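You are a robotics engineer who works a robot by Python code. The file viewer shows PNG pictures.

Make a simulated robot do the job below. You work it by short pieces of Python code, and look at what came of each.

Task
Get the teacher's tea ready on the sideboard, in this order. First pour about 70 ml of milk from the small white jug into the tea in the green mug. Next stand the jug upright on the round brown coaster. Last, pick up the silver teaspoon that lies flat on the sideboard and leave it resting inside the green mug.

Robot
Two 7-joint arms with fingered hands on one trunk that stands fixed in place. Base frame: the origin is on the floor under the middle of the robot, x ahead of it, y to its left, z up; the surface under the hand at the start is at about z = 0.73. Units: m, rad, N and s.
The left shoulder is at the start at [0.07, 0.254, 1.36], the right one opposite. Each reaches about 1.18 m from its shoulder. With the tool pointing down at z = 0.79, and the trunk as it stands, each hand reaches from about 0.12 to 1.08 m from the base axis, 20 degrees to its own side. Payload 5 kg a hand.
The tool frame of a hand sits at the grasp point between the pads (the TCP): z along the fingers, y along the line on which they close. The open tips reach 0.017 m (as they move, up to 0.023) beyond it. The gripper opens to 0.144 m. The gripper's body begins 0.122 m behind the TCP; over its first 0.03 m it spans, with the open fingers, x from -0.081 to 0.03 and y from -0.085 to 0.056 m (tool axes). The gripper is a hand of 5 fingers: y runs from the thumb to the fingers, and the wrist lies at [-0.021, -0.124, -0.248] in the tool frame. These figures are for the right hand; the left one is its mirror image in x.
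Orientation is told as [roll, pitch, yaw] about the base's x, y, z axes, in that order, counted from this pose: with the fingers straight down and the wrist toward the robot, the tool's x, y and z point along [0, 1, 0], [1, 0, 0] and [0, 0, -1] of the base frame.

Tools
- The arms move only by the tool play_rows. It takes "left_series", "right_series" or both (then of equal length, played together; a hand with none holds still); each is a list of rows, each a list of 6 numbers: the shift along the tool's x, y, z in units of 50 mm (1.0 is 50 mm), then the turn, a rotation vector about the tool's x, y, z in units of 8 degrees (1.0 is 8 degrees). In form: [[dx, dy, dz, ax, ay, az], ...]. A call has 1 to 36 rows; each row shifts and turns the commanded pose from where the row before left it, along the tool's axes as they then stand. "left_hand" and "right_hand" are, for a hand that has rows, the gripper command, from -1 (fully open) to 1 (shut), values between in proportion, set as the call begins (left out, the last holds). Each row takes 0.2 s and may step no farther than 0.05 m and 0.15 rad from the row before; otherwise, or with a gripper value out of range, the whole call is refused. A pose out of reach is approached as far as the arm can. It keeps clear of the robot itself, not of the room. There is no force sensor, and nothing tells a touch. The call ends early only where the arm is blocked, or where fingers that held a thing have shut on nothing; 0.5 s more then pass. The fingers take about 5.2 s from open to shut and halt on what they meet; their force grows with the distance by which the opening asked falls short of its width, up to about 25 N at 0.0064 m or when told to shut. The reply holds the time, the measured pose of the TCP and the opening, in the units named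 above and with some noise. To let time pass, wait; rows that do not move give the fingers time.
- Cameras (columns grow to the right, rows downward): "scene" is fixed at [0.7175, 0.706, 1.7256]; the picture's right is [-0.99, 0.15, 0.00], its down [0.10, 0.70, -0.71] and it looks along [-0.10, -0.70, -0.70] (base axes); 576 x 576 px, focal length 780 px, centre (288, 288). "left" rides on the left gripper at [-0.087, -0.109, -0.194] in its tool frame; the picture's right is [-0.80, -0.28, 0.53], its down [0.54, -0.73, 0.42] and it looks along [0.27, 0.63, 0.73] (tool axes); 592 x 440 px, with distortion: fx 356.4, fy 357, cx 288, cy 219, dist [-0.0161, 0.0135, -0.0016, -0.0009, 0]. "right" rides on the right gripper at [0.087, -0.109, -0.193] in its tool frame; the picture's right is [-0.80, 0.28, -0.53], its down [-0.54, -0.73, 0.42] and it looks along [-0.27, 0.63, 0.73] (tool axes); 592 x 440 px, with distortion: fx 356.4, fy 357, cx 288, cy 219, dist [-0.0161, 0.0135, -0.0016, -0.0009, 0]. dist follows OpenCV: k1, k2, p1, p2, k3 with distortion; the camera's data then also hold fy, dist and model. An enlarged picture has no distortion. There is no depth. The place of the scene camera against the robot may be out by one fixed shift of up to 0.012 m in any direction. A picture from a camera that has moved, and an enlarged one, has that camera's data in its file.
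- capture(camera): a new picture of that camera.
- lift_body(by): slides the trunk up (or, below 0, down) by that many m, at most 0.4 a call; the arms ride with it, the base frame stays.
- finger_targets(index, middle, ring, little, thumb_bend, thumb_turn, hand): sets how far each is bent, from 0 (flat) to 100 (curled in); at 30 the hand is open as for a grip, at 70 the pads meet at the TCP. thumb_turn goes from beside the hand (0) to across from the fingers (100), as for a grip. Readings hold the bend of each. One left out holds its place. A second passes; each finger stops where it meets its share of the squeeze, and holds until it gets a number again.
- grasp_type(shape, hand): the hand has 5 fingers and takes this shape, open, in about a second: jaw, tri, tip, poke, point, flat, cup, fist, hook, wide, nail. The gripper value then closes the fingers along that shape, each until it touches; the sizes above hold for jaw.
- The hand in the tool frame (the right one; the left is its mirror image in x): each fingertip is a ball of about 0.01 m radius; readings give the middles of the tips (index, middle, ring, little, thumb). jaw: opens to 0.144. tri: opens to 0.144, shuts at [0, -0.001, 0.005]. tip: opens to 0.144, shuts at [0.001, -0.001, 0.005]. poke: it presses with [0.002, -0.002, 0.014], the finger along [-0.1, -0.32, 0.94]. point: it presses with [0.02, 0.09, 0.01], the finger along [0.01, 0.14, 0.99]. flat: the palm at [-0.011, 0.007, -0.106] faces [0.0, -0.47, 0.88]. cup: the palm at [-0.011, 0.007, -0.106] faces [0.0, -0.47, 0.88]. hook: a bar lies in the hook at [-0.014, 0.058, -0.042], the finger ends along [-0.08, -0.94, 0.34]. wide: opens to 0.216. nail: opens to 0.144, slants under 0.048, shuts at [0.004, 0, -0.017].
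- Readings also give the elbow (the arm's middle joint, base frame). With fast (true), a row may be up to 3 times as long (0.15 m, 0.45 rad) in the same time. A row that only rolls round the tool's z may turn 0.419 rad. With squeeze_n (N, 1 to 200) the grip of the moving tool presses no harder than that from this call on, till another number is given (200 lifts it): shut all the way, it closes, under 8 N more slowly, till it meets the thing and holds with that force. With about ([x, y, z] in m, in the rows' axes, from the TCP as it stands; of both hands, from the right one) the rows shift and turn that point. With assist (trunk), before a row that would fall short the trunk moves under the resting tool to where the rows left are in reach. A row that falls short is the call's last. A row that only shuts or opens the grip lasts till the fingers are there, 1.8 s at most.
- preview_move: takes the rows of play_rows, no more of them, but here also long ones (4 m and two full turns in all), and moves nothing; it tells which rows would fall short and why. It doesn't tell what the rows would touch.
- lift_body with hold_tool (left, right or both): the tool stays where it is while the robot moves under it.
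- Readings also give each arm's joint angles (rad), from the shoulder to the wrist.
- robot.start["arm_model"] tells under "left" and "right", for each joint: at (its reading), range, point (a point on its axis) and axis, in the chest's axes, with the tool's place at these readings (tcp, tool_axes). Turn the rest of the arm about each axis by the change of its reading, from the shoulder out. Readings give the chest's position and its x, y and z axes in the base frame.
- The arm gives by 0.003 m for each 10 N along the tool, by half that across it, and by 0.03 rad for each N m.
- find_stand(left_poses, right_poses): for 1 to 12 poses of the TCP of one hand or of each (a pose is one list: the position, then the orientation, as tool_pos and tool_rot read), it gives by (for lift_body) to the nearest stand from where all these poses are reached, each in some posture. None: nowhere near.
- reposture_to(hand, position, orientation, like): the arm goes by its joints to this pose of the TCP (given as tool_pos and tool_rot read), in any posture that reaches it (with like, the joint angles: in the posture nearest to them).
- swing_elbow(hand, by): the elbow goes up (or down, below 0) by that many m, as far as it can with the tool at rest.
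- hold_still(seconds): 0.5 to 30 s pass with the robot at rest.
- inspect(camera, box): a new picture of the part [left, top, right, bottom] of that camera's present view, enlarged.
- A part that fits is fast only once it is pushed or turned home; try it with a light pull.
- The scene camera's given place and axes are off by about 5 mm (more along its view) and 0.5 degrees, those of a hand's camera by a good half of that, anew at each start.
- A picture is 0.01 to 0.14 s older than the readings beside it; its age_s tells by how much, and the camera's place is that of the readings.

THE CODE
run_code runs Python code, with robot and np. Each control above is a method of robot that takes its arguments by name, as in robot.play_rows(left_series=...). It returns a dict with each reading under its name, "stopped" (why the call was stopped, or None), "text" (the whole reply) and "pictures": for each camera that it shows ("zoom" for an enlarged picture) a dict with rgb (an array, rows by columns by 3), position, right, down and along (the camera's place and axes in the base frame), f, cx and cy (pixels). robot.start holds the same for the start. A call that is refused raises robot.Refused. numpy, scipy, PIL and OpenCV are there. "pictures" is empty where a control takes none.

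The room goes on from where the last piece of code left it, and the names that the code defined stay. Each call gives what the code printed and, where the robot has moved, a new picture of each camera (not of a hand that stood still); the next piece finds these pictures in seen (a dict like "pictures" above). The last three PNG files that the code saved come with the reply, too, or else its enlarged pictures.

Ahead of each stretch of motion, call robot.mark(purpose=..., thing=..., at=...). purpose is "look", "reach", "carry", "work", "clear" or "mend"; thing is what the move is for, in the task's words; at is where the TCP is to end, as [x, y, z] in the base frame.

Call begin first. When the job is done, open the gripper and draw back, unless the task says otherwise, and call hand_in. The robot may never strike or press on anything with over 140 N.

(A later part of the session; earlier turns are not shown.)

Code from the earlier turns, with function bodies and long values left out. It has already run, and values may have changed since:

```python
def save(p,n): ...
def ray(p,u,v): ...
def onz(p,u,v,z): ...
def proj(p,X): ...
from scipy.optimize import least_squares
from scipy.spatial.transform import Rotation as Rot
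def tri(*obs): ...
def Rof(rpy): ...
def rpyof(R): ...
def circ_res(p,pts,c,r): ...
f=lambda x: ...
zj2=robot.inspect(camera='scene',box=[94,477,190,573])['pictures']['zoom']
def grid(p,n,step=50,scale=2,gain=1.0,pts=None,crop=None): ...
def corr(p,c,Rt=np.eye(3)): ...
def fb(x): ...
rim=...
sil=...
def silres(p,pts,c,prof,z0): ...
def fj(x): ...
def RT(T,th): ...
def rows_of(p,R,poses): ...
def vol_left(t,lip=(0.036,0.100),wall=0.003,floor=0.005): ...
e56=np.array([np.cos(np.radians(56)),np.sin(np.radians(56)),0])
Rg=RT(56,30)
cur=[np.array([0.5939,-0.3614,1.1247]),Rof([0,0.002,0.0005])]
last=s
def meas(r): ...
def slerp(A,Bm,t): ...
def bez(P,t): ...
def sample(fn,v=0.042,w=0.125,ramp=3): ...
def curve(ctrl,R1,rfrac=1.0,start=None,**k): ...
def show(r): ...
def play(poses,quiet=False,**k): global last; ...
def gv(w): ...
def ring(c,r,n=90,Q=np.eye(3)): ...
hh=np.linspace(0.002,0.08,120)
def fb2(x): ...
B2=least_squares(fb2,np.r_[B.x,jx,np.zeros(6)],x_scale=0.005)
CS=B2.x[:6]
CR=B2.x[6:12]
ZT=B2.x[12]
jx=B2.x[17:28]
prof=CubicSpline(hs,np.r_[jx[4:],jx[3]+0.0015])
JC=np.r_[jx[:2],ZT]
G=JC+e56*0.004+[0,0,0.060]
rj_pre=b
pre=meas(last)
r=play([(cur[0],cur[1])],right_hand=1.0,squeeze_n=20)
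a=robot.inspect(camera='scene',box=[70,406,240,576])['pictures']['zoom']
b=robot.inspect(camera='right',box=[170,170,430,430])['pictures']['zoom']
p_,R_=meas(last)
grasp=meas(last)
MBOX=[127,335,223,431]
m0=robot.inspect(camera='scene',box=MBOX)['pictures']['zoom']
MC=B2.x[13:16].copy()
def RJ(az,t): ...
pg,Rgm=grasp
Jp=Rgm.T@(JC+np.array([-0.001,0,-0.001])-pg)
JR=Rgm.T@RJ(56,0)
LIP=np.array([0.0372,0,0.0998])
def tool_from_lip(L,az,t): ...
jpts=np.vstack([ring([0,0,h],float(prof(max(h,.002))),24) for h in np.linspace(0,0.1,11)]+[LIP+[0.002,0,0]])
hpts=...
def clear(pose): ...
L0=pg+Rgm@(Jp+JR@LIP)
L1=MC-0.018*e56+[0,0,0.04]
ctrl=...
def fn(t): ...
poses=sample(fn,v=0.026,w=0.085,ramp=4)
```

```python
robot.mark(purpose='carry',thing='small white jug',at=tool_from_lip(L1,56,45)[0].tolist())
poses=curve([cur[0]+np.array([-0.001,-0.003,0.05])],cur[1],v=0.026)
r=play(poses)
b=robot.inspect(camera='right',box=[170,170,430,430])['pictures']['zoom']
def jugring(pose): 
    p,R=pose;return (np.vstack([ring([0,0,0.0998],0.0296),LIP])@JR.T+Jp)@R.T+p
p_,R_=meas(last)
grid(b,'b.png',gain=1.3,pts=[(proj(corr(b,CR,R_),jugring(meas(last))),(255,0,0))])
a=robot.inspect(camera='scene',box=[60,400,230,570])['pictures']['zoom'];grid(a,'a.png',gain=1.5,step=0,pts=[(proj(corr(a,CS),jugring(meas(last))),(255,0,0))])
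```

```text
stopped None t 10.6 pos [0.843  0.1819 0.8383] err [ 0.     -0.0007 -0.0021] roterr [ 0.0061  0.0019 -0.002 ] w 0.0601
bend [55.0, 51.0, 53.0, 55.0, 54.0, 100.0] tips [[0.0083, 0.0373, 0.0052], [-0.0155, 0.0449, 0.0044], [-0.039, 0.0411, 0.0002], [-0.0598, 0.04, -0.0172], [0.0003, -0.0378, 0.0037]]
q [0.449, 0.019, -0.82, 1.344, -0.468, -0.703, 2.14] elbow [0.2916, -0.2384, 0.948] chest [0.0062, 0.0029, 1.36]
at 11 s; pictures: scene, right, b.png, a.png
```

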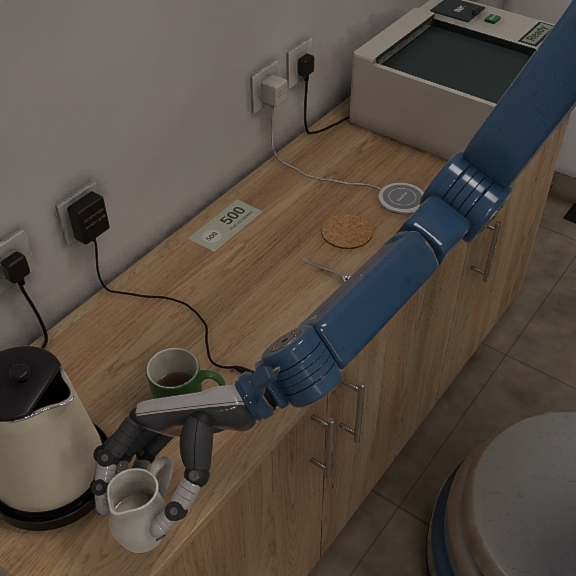

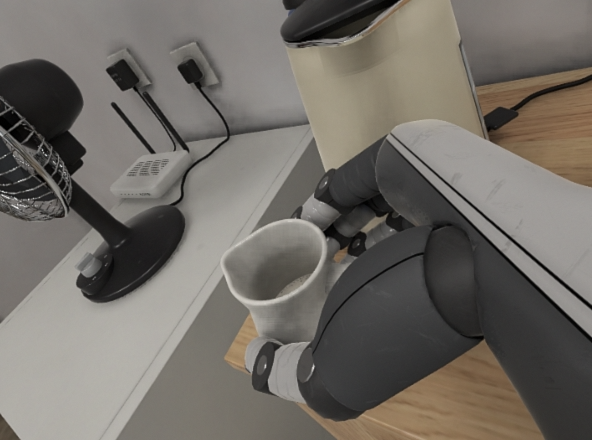

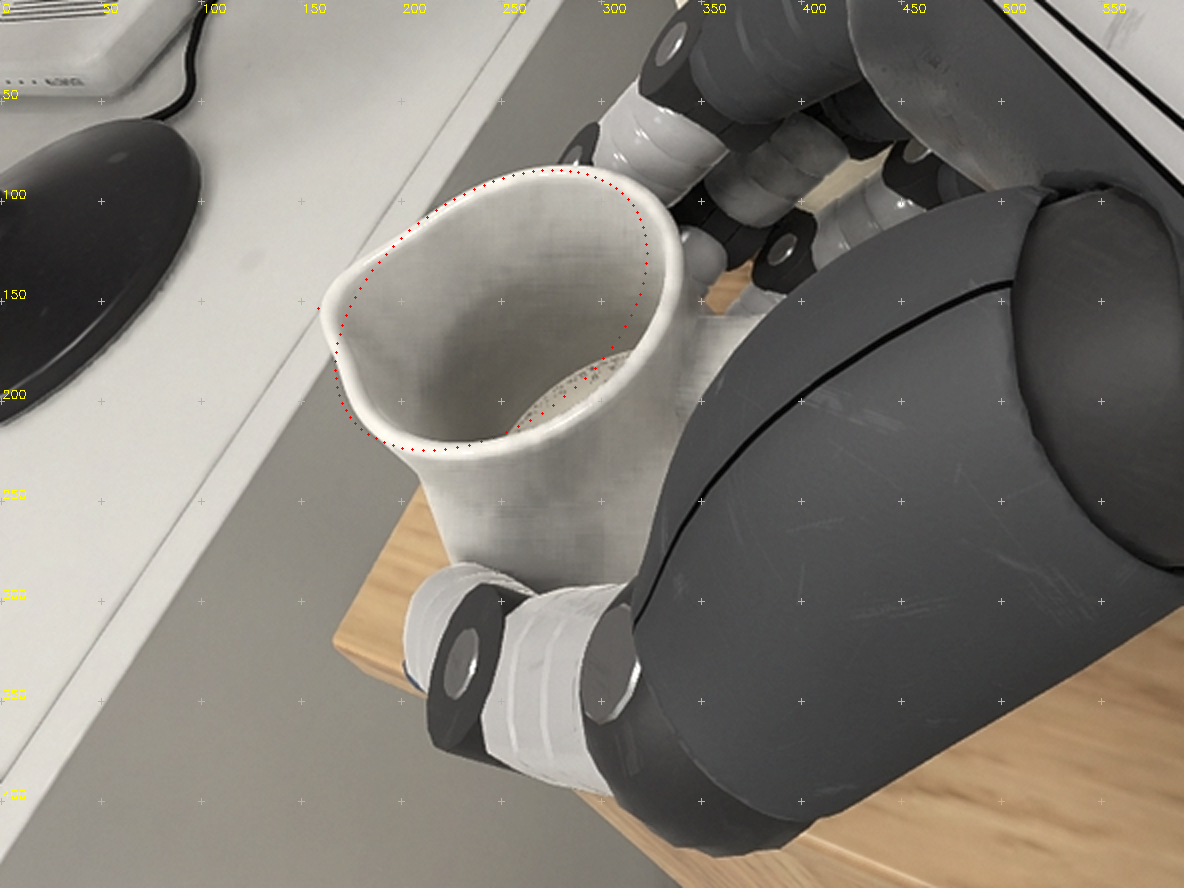

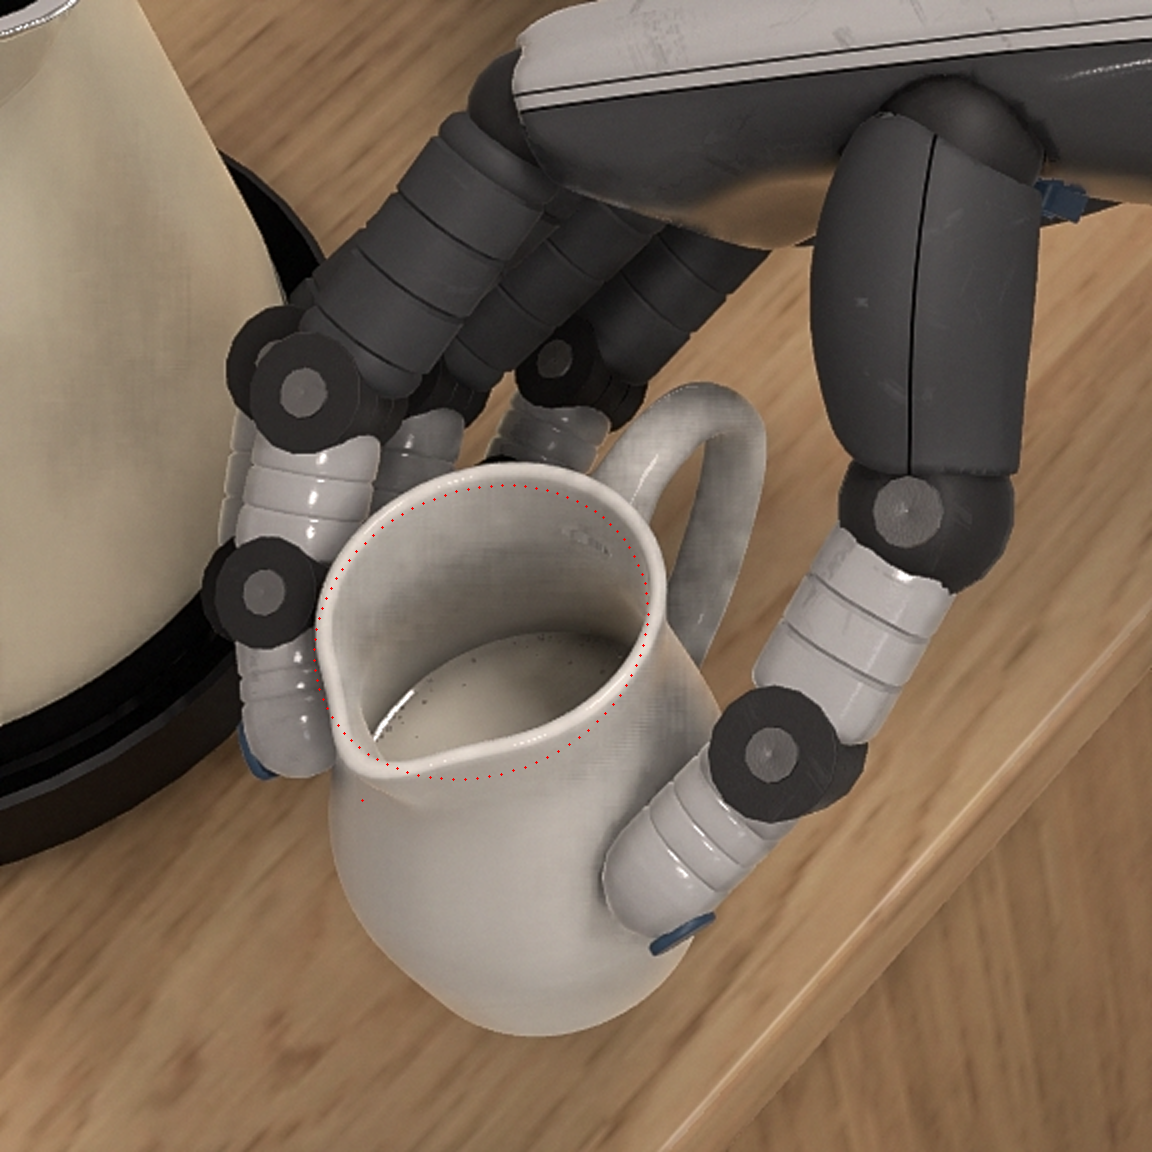

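```python
lift_a,lift_b,lift_pose=a,b,meas(last)
# rim shape with spout, from the first picture
J=corr(zj2,CS)
sp=np.array([(210,570),(228,640),(238,700),(258,742),(290,764),(330,767),(380,757),(450,735),(520,715),(590,690)])/2
P=np.array([onz(J,u,v,jx[2])-jx[:3] for u,v in np.vstack([sp,rim])]);ph=np.degrees(np.arctan2(P[:,1],P[:,0]));rr=np.hypot(P[:,0],P[:,1])
wrap=lambda a:(a+180)%360-180
f_=least_squares(lambda x:x[0]+x[1]*np.exp(-(wrap(ph-x[2])/x[3])**2)-rr,[.0296,.008,56,20],x_scale=[.001,.001,1,1]);print(f_.x,np.abs(f_.fun).max());SP=f_.x
HJ=jx[2]-ZT
def jres(cam,p,Q,rimp,silp):
    out=[]
    for u,v in rimp:
        o,d=ray(cam,u,v);o=Q.T@(o-p);d=Q.T@d;X=o+d*(HJ-o[2])/d[2]
        out.append(np.hypot(X[0],X[1])-SP[0]-SP[1]*np.exp(-(np.degrees(np.arctan2(X[1],X[0]))/SP[3])**2))
    for u,v in silp:
        o,d=ray(cam,u,v);o=Q.T@(o-p);d=Q.T@d;X=o+d*((hh-o[2])/d[2])[:,None]
        out.append((np.hypot(X[:,0],X[:,1])-prof(hh)).min())
    return out
def fitjug(pose,obs,Jp0,JR0):
    p,R=pose
    def f(x):
        Q=R@JR0@Rot.from_rotvec(x[3:6]).as_matrix();c=p+R@(Jp0+x[:3]);r=list(x[6:9]*0.25)
        for kind,cam,rp,sl in obs:
            cm=corr(cam,CS+np.r_[x[6:9],0,0,0]) if kind=='s' else corr(cam,CR,R)
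            r+=jres(cm,c,Q,np.array(rp).reshape(-1,2)/2,np.array(sl).reshape(-1,2)/2)
        return np.array(r)*1000
    o=least_squares(f,np.zeros(9),x_scale=[.001]*3+[.02]*3+[.001]*3,diff_step=None)
    Jp1=Jp0+o.x[:3];JR1=JR0@Rot.from_rotvec(o.x[3:6]).as_matrix();Q=R@JR1
    print('rms mm',np.sqrt((o.fun**2).mean()).round(2),'drot deg',np.degrees(o.x[3:6]),'camshift',o.x[6:9],'base',p+R@Jp1,'az,tilt,roll',Rot.from_matrix(Q).as_euler('ZYX',degrees=True),'lip',p+R@(Jp1+JR1@LIP))
    return Jp1,JR1
obs=[('s',lift_a,[(325,625),(340,565),(385,515),(450,479),(520,468),(590,484),(640,528),(658,590),(642,655),(595,710),(530,742),(450,758),(390,771),(355,755),(337,715),(329,670)],
 [(331,800),(332,850),(347,905),(380,955),(425,992),(470,1022),(530,1036),(590,1026),(640,1000),(680,960),(685,655),(712,700)]),
 ('r',lift_b,[(326,315),(342,280),(400,244),(470,198),(540,174),(600,174),(650,203),(673,255),(660,325),(610,388),(540,432),(470,450),(410,445),(365,415),(345,370)],[(422,480),(437,520),(452,558)])]
Jp1,JR1=fitjug(lift_pose,obs,Jp,JR)
obs0=[('r',rj_pre,[(312,318),(328,283),(385,243),(450,194),(520,167),(570,164),(620,184),(641,235),(628,305),(585,368),(520,415),(450,441),(400,443),(355,420),(334,372)],[(412,480),(435,530),(460,580),(495,628),(545,665),(680,280)])]
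_=fitjug(pre,obs0+[('s',zj2,np.vstack([sp,rim])*2,sil*2)],Jp,JR)
```

```text
[ 0.0296  0.0078 55.3602 19.8288] 0.00036989110859460966
rms mm 0.32 drot deg [ 0.5673 -3.4584 -2.1573] camshift [-0.0001  0.0007 -0.0011] base [0.8391 0.178  0.7767] az,tilt,roll [53.8161 -3.4431  0.7478] lip [0.8585 0.2023 0.8785]
rms mm 0.26 drot deg [ 0.1993 -0.1924 -0.5607] camshift [ 0.0007  0.001  -0.002 ] base [0.8415 0.1805 0.7288] az,tilt,roll [55.5539  0.037   0.0274] lip [0.8627 0.2112 0.8285]
at 11 s; pictures: none, as the robot has not moved
```

```python
Jp,JR=Jp1,JR1
cur[0],cur[1]=meas(last)
a0,t0,r0=Rot.from_matrix(cur[1]@JR).as_euler('ZYX',degrees=True)
def tool_from_lip(L,az,t,ro=0):
    Q=Rot.from_euler('ZYX',[az,t,ro],degrees=True).as_matrix();Rt=Q@JR.T
    return np.array(L)-Q@LIP-Rt@Jp,Rt
L0=cur[0]+cur[1]@(Jp+JR@LIP);L1=MC-0.018*e56+[0,0,0.042]
ctrl=[np.r_[L0,a0,t0,r0],np.r_[L0+[-0.002,-0.003,0.06],56,0,0],np.r_[L0+[-0.015,-0.02,0.11],56,0,0],np.r_[L1[:2]+[0.02,0.10],0.985,56,0,0],np.r_[L1[:2]+[-0.005,-0.008],0.98,56,10,0],np.r_[L1[:2]+[-0.004,-0.007],0.915,56,32,0],np.r_[L1,56,45,0]]
def fn(t):
    q=bez(ctrl,t);return tool_from_lip(q[:3],*q[3:])
poses=sample(fn,v=0.026,w=0.085,ramp=4)
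cl=np.array([clear(q) for q in poses]);print(len(poses),cl.min(0))
assert cl[:,0].min()>0.015
r=play(poses)
def lookpour(n=''):
    global pa,pb,pm
    p_,R_=meas(last)
    pb=robot.inspect(camera='right',box=[150,190,390,370])['pictures']['zoom']
    grid(pb,'b.png',gain=1.3,pts=[(proj(corr(pb,CR,R_),jugring(meas(last))),(255,0,0)),(proj(corr(pb,CR,R_),ring(MC,0.0381)),(0,0,255))])
    pa=robot.inspect(camera='scene',box=[125,280,255,410])['pictures']['zoom'];grid(pa,'a.png',gain=1.6,pts=[(proj(corr(pa,CS),jugring(meas(last))),(255,0,0))])
lookpour()
```

```text
22 [0.0162 0.0279 0.0481]
stopped None t 15.3 pos [ 0.7473 -0.1104  0.8642] err [0.     0.0003 0.0029] roterr [-0.0017  0.0001  0.0026] w 0.0594
bend [55.0, 51.0, 53.0, 55.0, 55.0, 100.0] tips [[0.0083, 0.0373, 0.0052], [-0.0155, 0.0449, 0.0044], [-0.039, 0.0411, 0.0002], [-0.0598, 0.04, -0.0172], [0.0003, -0.0378, 0.0037]]
q [0.642, 0.487, -0.935, 1.824, 0.183, -1.571, 1.538] elbow [0.342, -0.4471, 1.0335] chest [0.0074, 0.0019, 1.36]
at 16 s; pictures: scene, right, b.png, a.png
```

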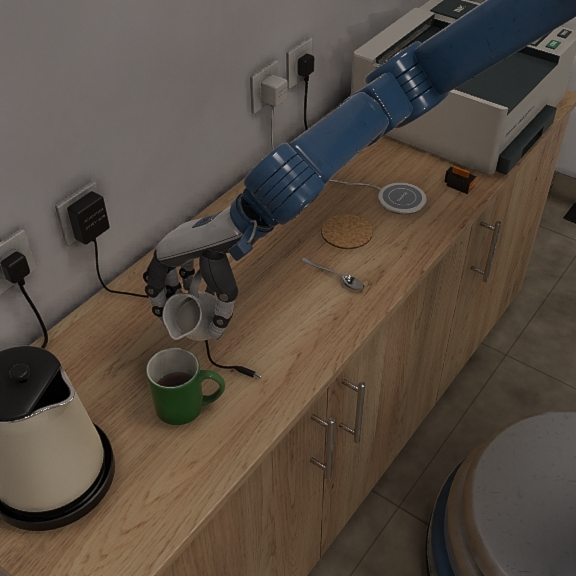

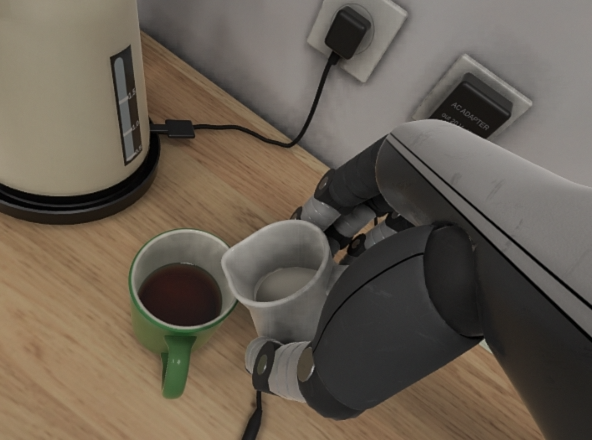

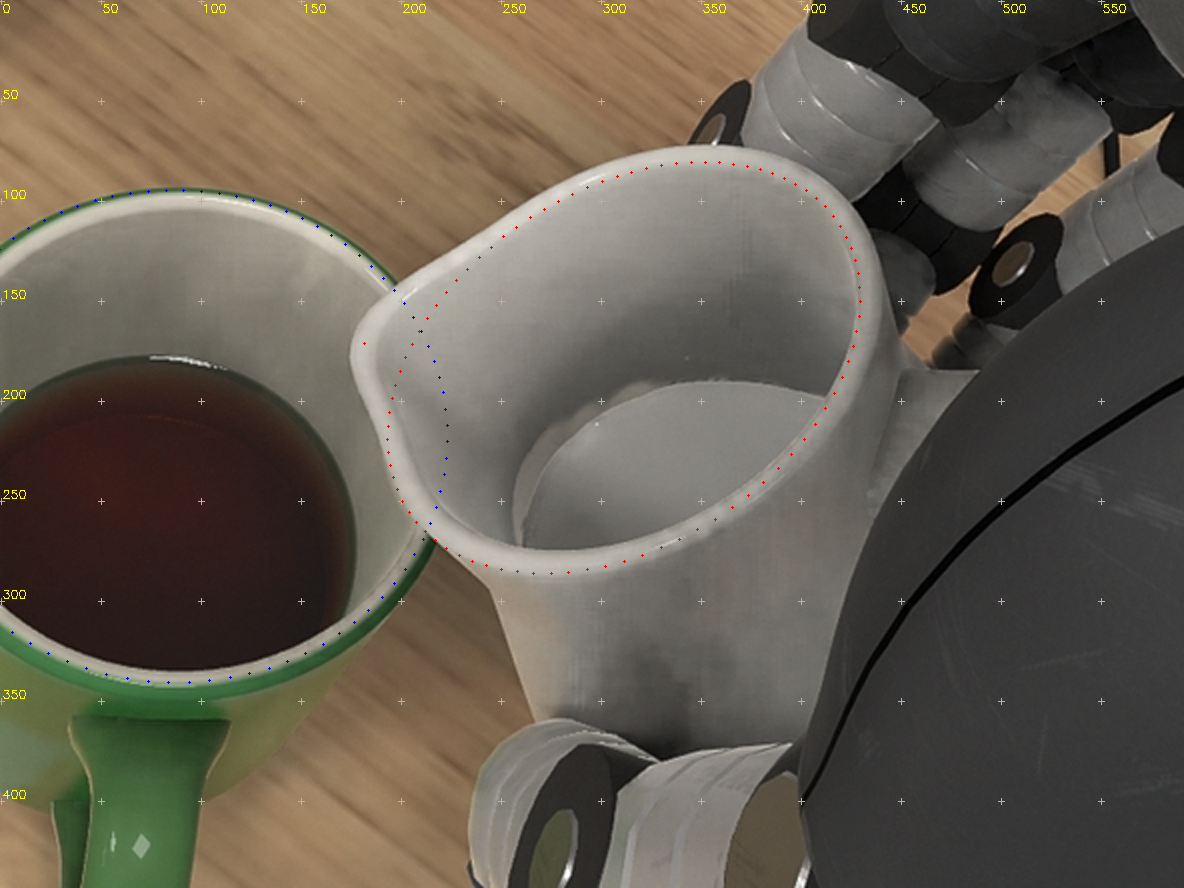

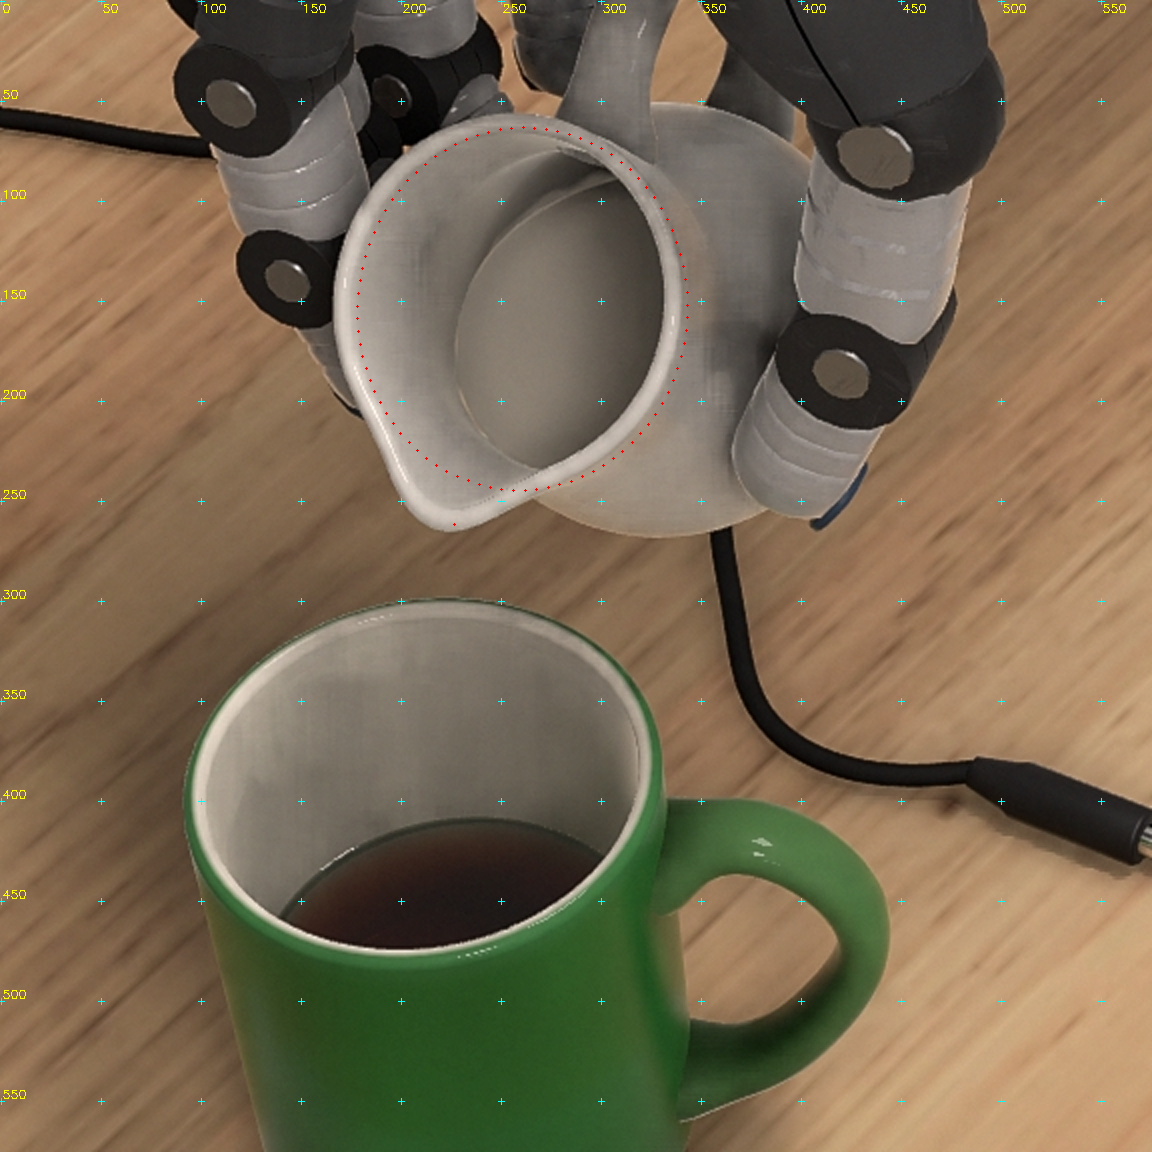

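```python
from scipy.ndimage import map_coordinates,gaussian_filter
hm0=robot.inspect(camera='right',box=[115,220,255,350])['pictures']['zoom'];hm0_pose=meas(last)
def edge_pts(cam,img,c,r,angs,span=12,sign=1,minstr=2):
    g=gaussian_filter(img.astype(float).mean(2),0.8);out=[]
    for a in np.radians(angs):
        e=np.array([np.cos(a),np.sin(a),0]);u=proj(cam,c+r*e);t=proj(cam,c+r*e+1e-4*np.array([-e[1],e[0],0]))-u
        n=np.array([t[1],-t[0]]);n/=np.linalg.norm(n)
        if n@(proj(cam,c+1.1*r*e)-u)<0:n=-n
        ss=np.arange(-span,span,0.1);v=map_coordinates(g,[u[1]+ss*n[1],u[0]+ss*n[0]],order=3,mode='nearest');d=np.gradient(v,ss)
        d=d*sign if sign else np.abs(d)
        i=d.argmax()
        if d[i]>minstr and 0<i<len(ss)-1: out.append(u+ss[i]*n)
    return np.array(out)
Hc=corr(hm0,CR,hm0_pose[1]);Mc=corr(m0,CS)
eh=edge_pts(Hc,hm0['rgb'],np.r_[MC[:2],0.773],0.0345,np.arange(-115,112,4))
es=edge_pts(Mc,m0['rgb'],np.r_[MC[:2],0.773],0.0345,np.arange(-128,-42,3))
def f(x): return np.array(circ_res(Hc,eh,x[:3],x[3])+circ_res(Mc,es,x[:3],x[3]))*1000
o=least_squares(f,[.783,-.057,.773,.0345],loss='soft_l1',f_scale=0.1,x_scale=0.001);print(o.x,np.round(o.fun,2))
TEA=o.x
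grid(hm0,'a.png',gain=1.5,pts=[(eh,(0,255,0)),(proj(Hc,ring(TEA[:3],TEA[3])),(255,0,0))])
for wall in (0.003,0.0037):
  print('V0',vol_left(0,(0,0.040),wall),[(t,round(vol_left(t,wall=wall))) for t in range(54,80,2)])
```

```text
[ 0.7838 -0.0576  0.7724  0.0347] [-0.   -0.04 -0.05 -0.03 -0.03  0.02  0.03 -0.01  0.03  0.02  0.07  0.09  0.04  0.07  0.02  0.06  0.02  0.03  0.05  0.06  0.05  0.04 -0.51 -0.8  -0.92 -0.72
 -0.81 -0.79  0.   -0.06 -0.01 -0.01 -0.04  0.01  0.   -0.03  0.02  0.02  0.01 -0.02  0.02  0.04  0.05  0.04  0.07  0.05  0.08  0.12 -0.93  2.13  0.9  -0.25
 -1.29 -0.14 -0.12 -0.07 -0.08 -0.06 -0.09 -0.07  0.02 -0.05  0.11  0.08  0.07  0.04  0.    0.2   0.1   0.23  0.2   0.23  0.2   0.2  -0.56 -0.62 -0.48 -0.63
 -0.56 -0.64  0.33  0.24]
V0 107.68219639571389 [(54, 135), (56, 125), (58, 113), (60, 102), (62, 91), (64, 80), (66, 69), (68, 59), (70, 50), (72, 41), (74, 33), (76, 25), (78, 18)]
V0 102.92770099089911 [(54, 129), (56, 119), (58, 108), (60, 97), (62, 86), (64, 76), (66, 65), (68, 56), (70, 47), (72, 38), (74, 30), (76, 23), (78, 16)]
at 16 s; pictures: a.png
```

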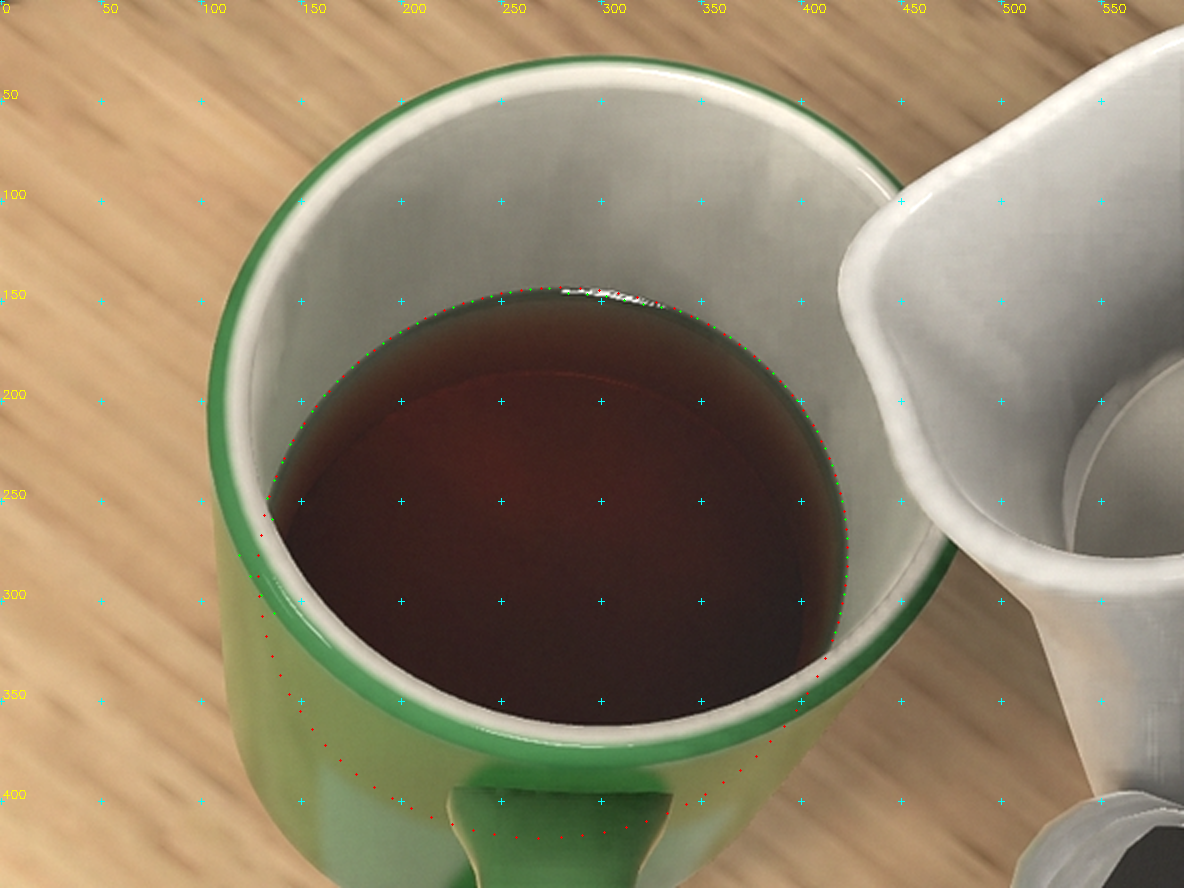

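```python
def lip_at(t):
    return MC+e56*np.interp(t,[45,58,75],[-0.018,-0.015,-0.013])+[0,0,np.interp(t,[45,58,68,78],[0.042,0.026,0.019,0.016])]
tl=[46.5,49,52,54.5,56.5,58]+list(np.arange(59,69.01,0.625))
poses=[tool_from_lip(lip_at(t),56,t) for t in tl]
print(len(poses),[float(clear(q)[0]) for q in poses])
assert min(clear(q)[0] for q in poses)>0.006
robot.mark(purpose='work',thing='milk from the small white jug into the green mug',at=tool_from_lip(lip_at(74),56,74)[0].tolist())
r=play(poses);tilt=tl[-1]
def level(save_=None):
    m=robot.inspect(camera='scene',box=MBOX)['pictures']['zoom'];cam=corr(m,CS)
    return level_of(m,save_),m
def level_of(m,save_=None):
    cam=corr(m,CS);zz=np.arange(0.766,0.803,0.0001);an=np.radians(np.r_[np.arange(-118,-68,2)])
    P=np.array([[[TEA[0]+TEA[3]*np.cos(a),TEA[1]+TEA[3]*np.sin(a),z] for a in an] for z in zz]);U=proj(cam,P)
    v=np.stack([map_coordinates(gaussian_filter(m['rgb'][...,c].astype(float),0.8),[U[...,1],U[...,0]],order=1) for c in range(3)],-1)
    d=np.linalg.norm(np.median(np.gradient(v,axis=0),1),axis=1);d=gaussian_filter(d,1.5);z=zz[d.argmax()]
    if save_: grid(m,save_,gain=1.8,pts=[(proj(cam,ring(np.r_[TEA[:2],z],TEA[3],40)),(255,0,0))])
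    return z
Z0=level_of(m0);AREA=np.pi*TEA[3]**2
z,m1=level('a.png');print(Z0,z,(z-Z0)*AREA*1e6)
hb=robot.inspect(camera='right',box=[130,170,370,350])['pictures']['zoom'];p_,R_=meas(last)
grid(hb,'b.png',gain=1.4,pts=[(proj(corr(hb,CR,R_),jugring(meas(last))),(255,0,0))])
```

```text
23 [0.0162, 0.0165, 0.0155, 0.0145, 0.0139, 0.0134, 0.0135, 0.0136, 0.0136, 0.0137, 0.0137, 0.0138, 0.0139, 0.0139, 0.014, 0.014, 0.0141, 0.0141, 0.0142, 0.0142, 0.0141, 0.0141, 0.0142]
stopped None t 21.5 pos [ 0.7509 -0.1054  0.8604] err [0.0006 0.0009 0.0026] roterr [-0.0013 -0.0082  0.0011] w 0.0592
bend [55.0, 51.0, 53.0, 55.0, 55.0, 100.0] tips [[0.0083, 0.0373, 0.0052], [-0.0155, 0.0449, 0.0044], [-0.0379, 0.0423, 0.0], [-0.0598, 0.04, -0.0172], [0.0003, -0.0378, 0.0037]]
q [0.812, 0.311, -1.063, 1.585, 0.182, -1.885, 1.347] elbow [0.4127, -0.3662, 1.0627] chest [0.0077, 0.0023, 1.36]
0.7724999999999993 0.7781999999999987 21.54921714714607
at 24 s; pictures: scene, right, a.png, b.png
```

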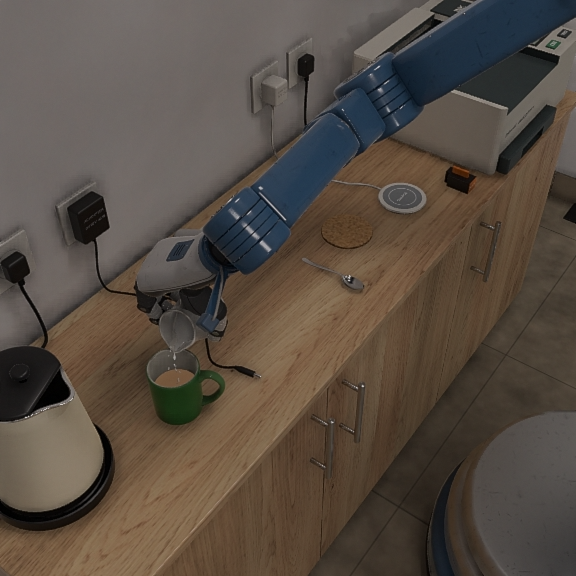

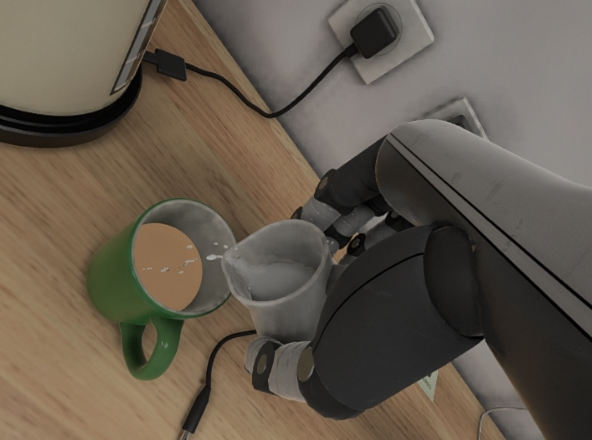

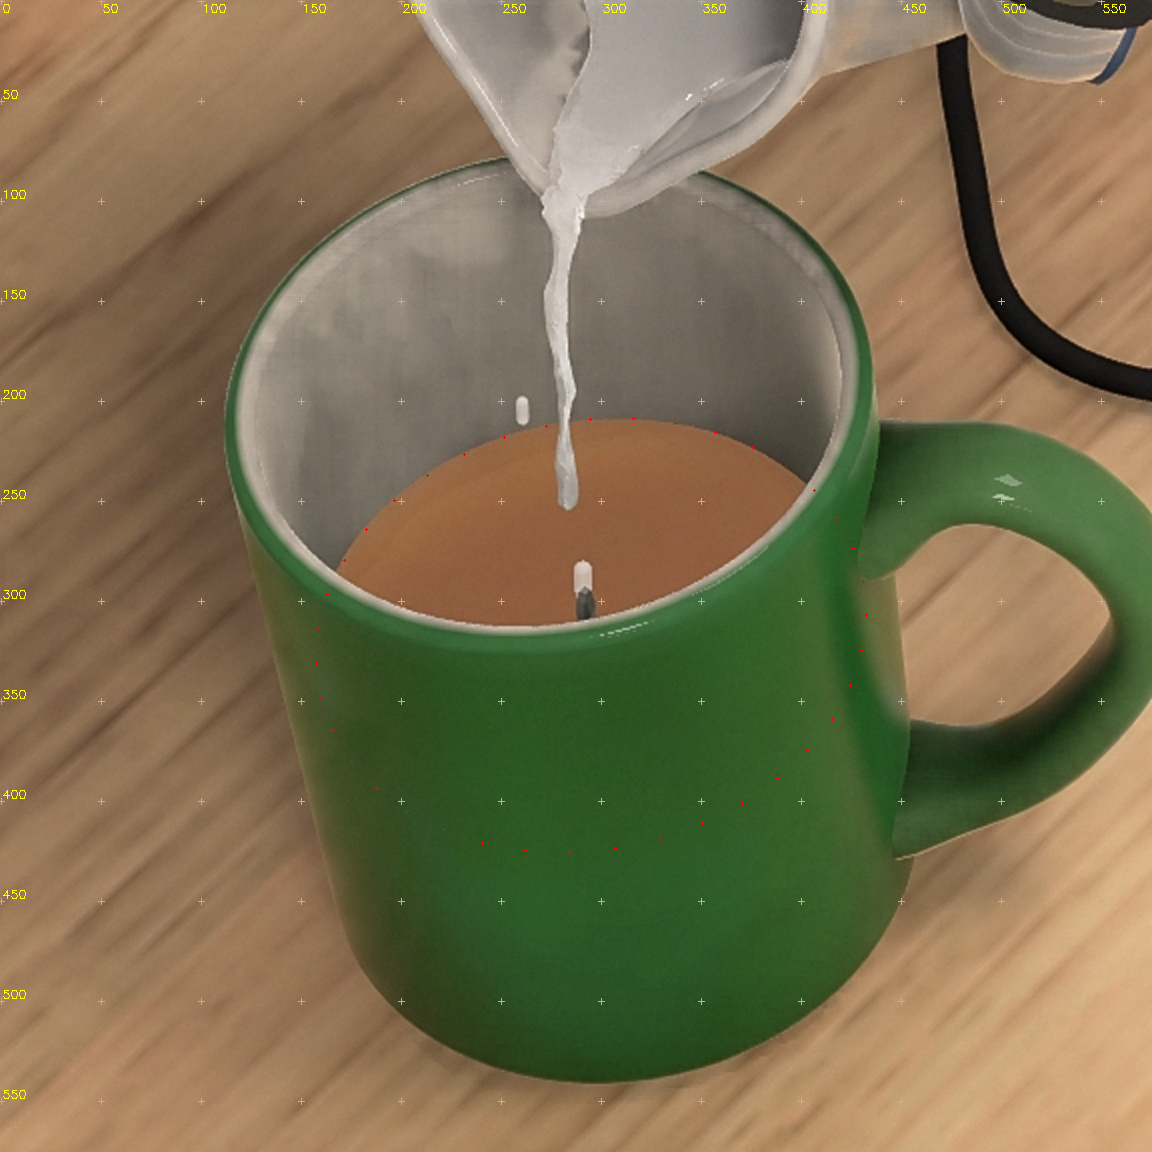

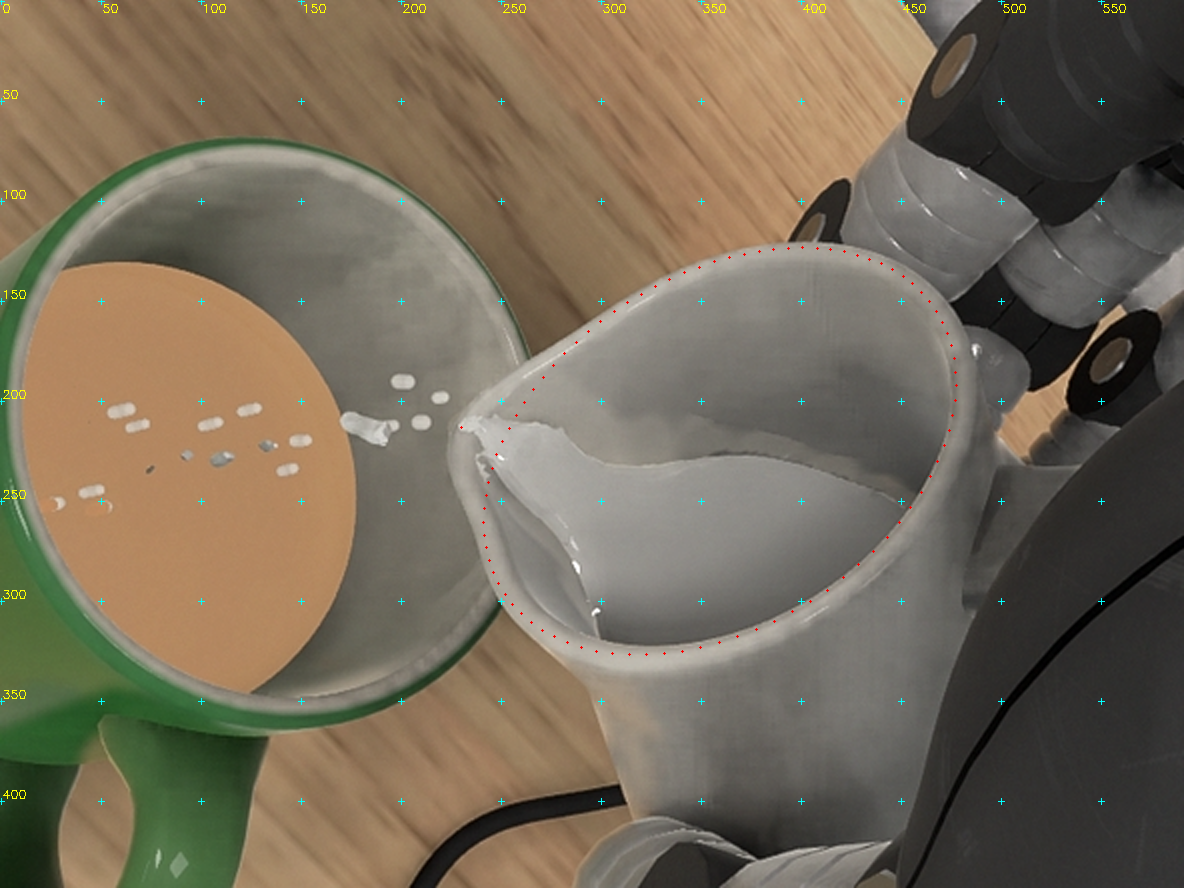

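```python
def ml(z): return (z-Z0)*AREA*1e6
z,m=level();v=ml(z);print('now',z,v)
tgt=tilt+min(4.5,(52-v)/4.8)
tl=list(np.linspace(tilt,tgt,max(2,int((tgt-tilt)/0.6))+1)[1:])
r=play([tool_from_lip(lip_at(t),56,t) for t in tl]);tilt=tl[-1]
print('tilt',tilt,Rot.from_matrix(meas(r)[1]@JR).as_euler('ZYX',degrees=True))
for i in range(2):
    z,m=level('a.png' if i else None);print(z,ml(z))
```

```text
now 0.7766999999999988 15.87837052947605
stopped None t 28.6 pos [ 0.7514 -0.1044  0.862 ] err [0.0002 0.0006 0.002 ] roterr [-0.0017  0.0012  0.0015] w 0.0592
bend [55.0, 51.0, 53.0, 55.0, 55.0, 100.0] tips [[0.0083, 0.0373, 0.0052], [-0.015, 0.0452, 0.0054], [-0.0395, 0.0426, 0.0001], [-0.0598, 0.04, -0.0172], [0.0003, -0.0378, 0.0037]]
q [0.852, 0.278, -1.096, 1.524, 0.199, -1.936, 1.318] elbow [0.4235, -0.3533, 1.0695] chest [0.0064, 0.0037, 1.36]
tilt 73.5 [56.1024 73.6172  0.0168]
0.7835999999999981 41.96426497075814
0.784499999999998 45.366772941360146
at 30 s; pictures: scene, right, a.png
```

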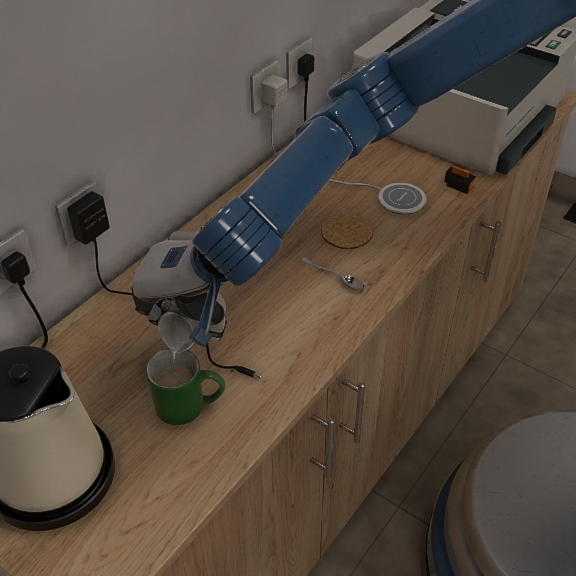

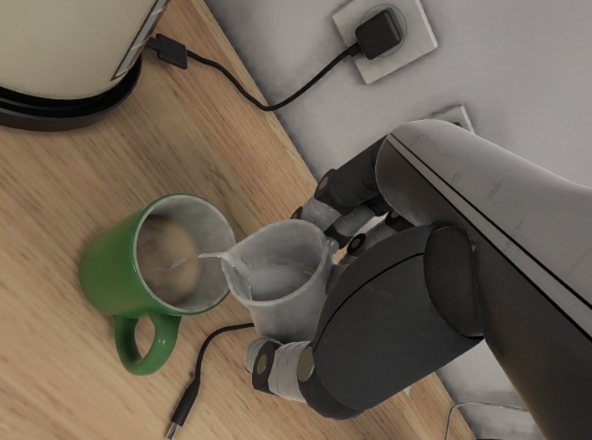

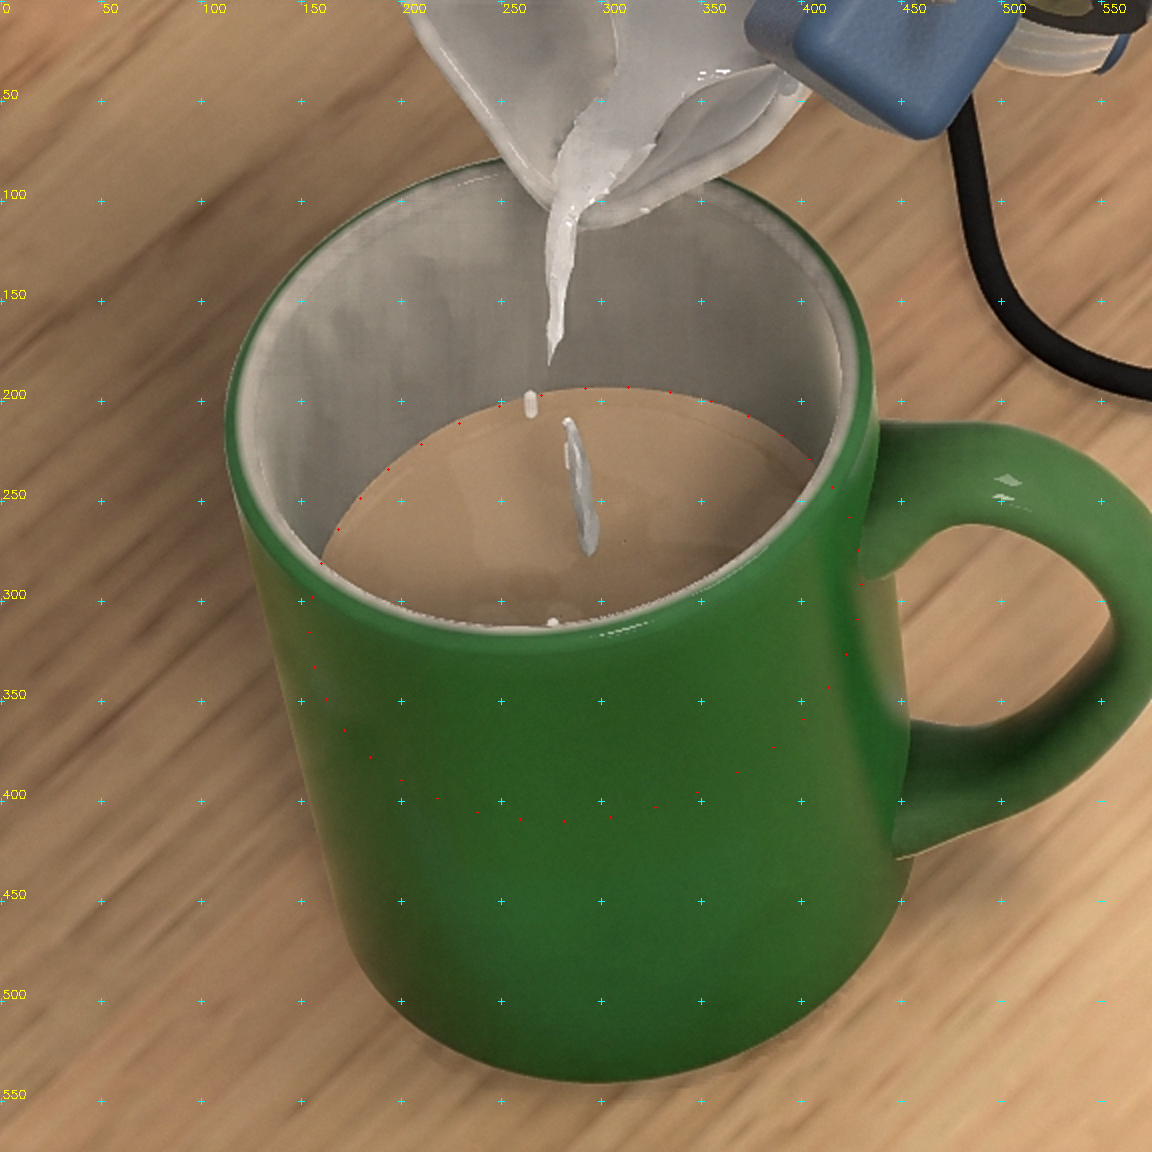

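```python
z,m2=level('a.png');print(z,ml(z))
hb=robot.inspect(camera='right',box=[120,170,360,350])['pictures']['zoom'];p_,R_=meas(last)
grid(hb,'b.png',gain=1.4,pts=[(proj(corr(hb,CR,R_),jugring(meas(last))),(255,0,0)),(proj(corr(hb,CR,R_),ring(np.r_[TEA[:2],z],TEA[3],40)),(0,0,255))])
z,m3=level('c.png');print(z,ml(z))
```

```text
0.7863999999999978 52.54984532374216
0.7862999999999978 52.171788882564165
at 36 s; pictures: a.png, b.png, c.png
```

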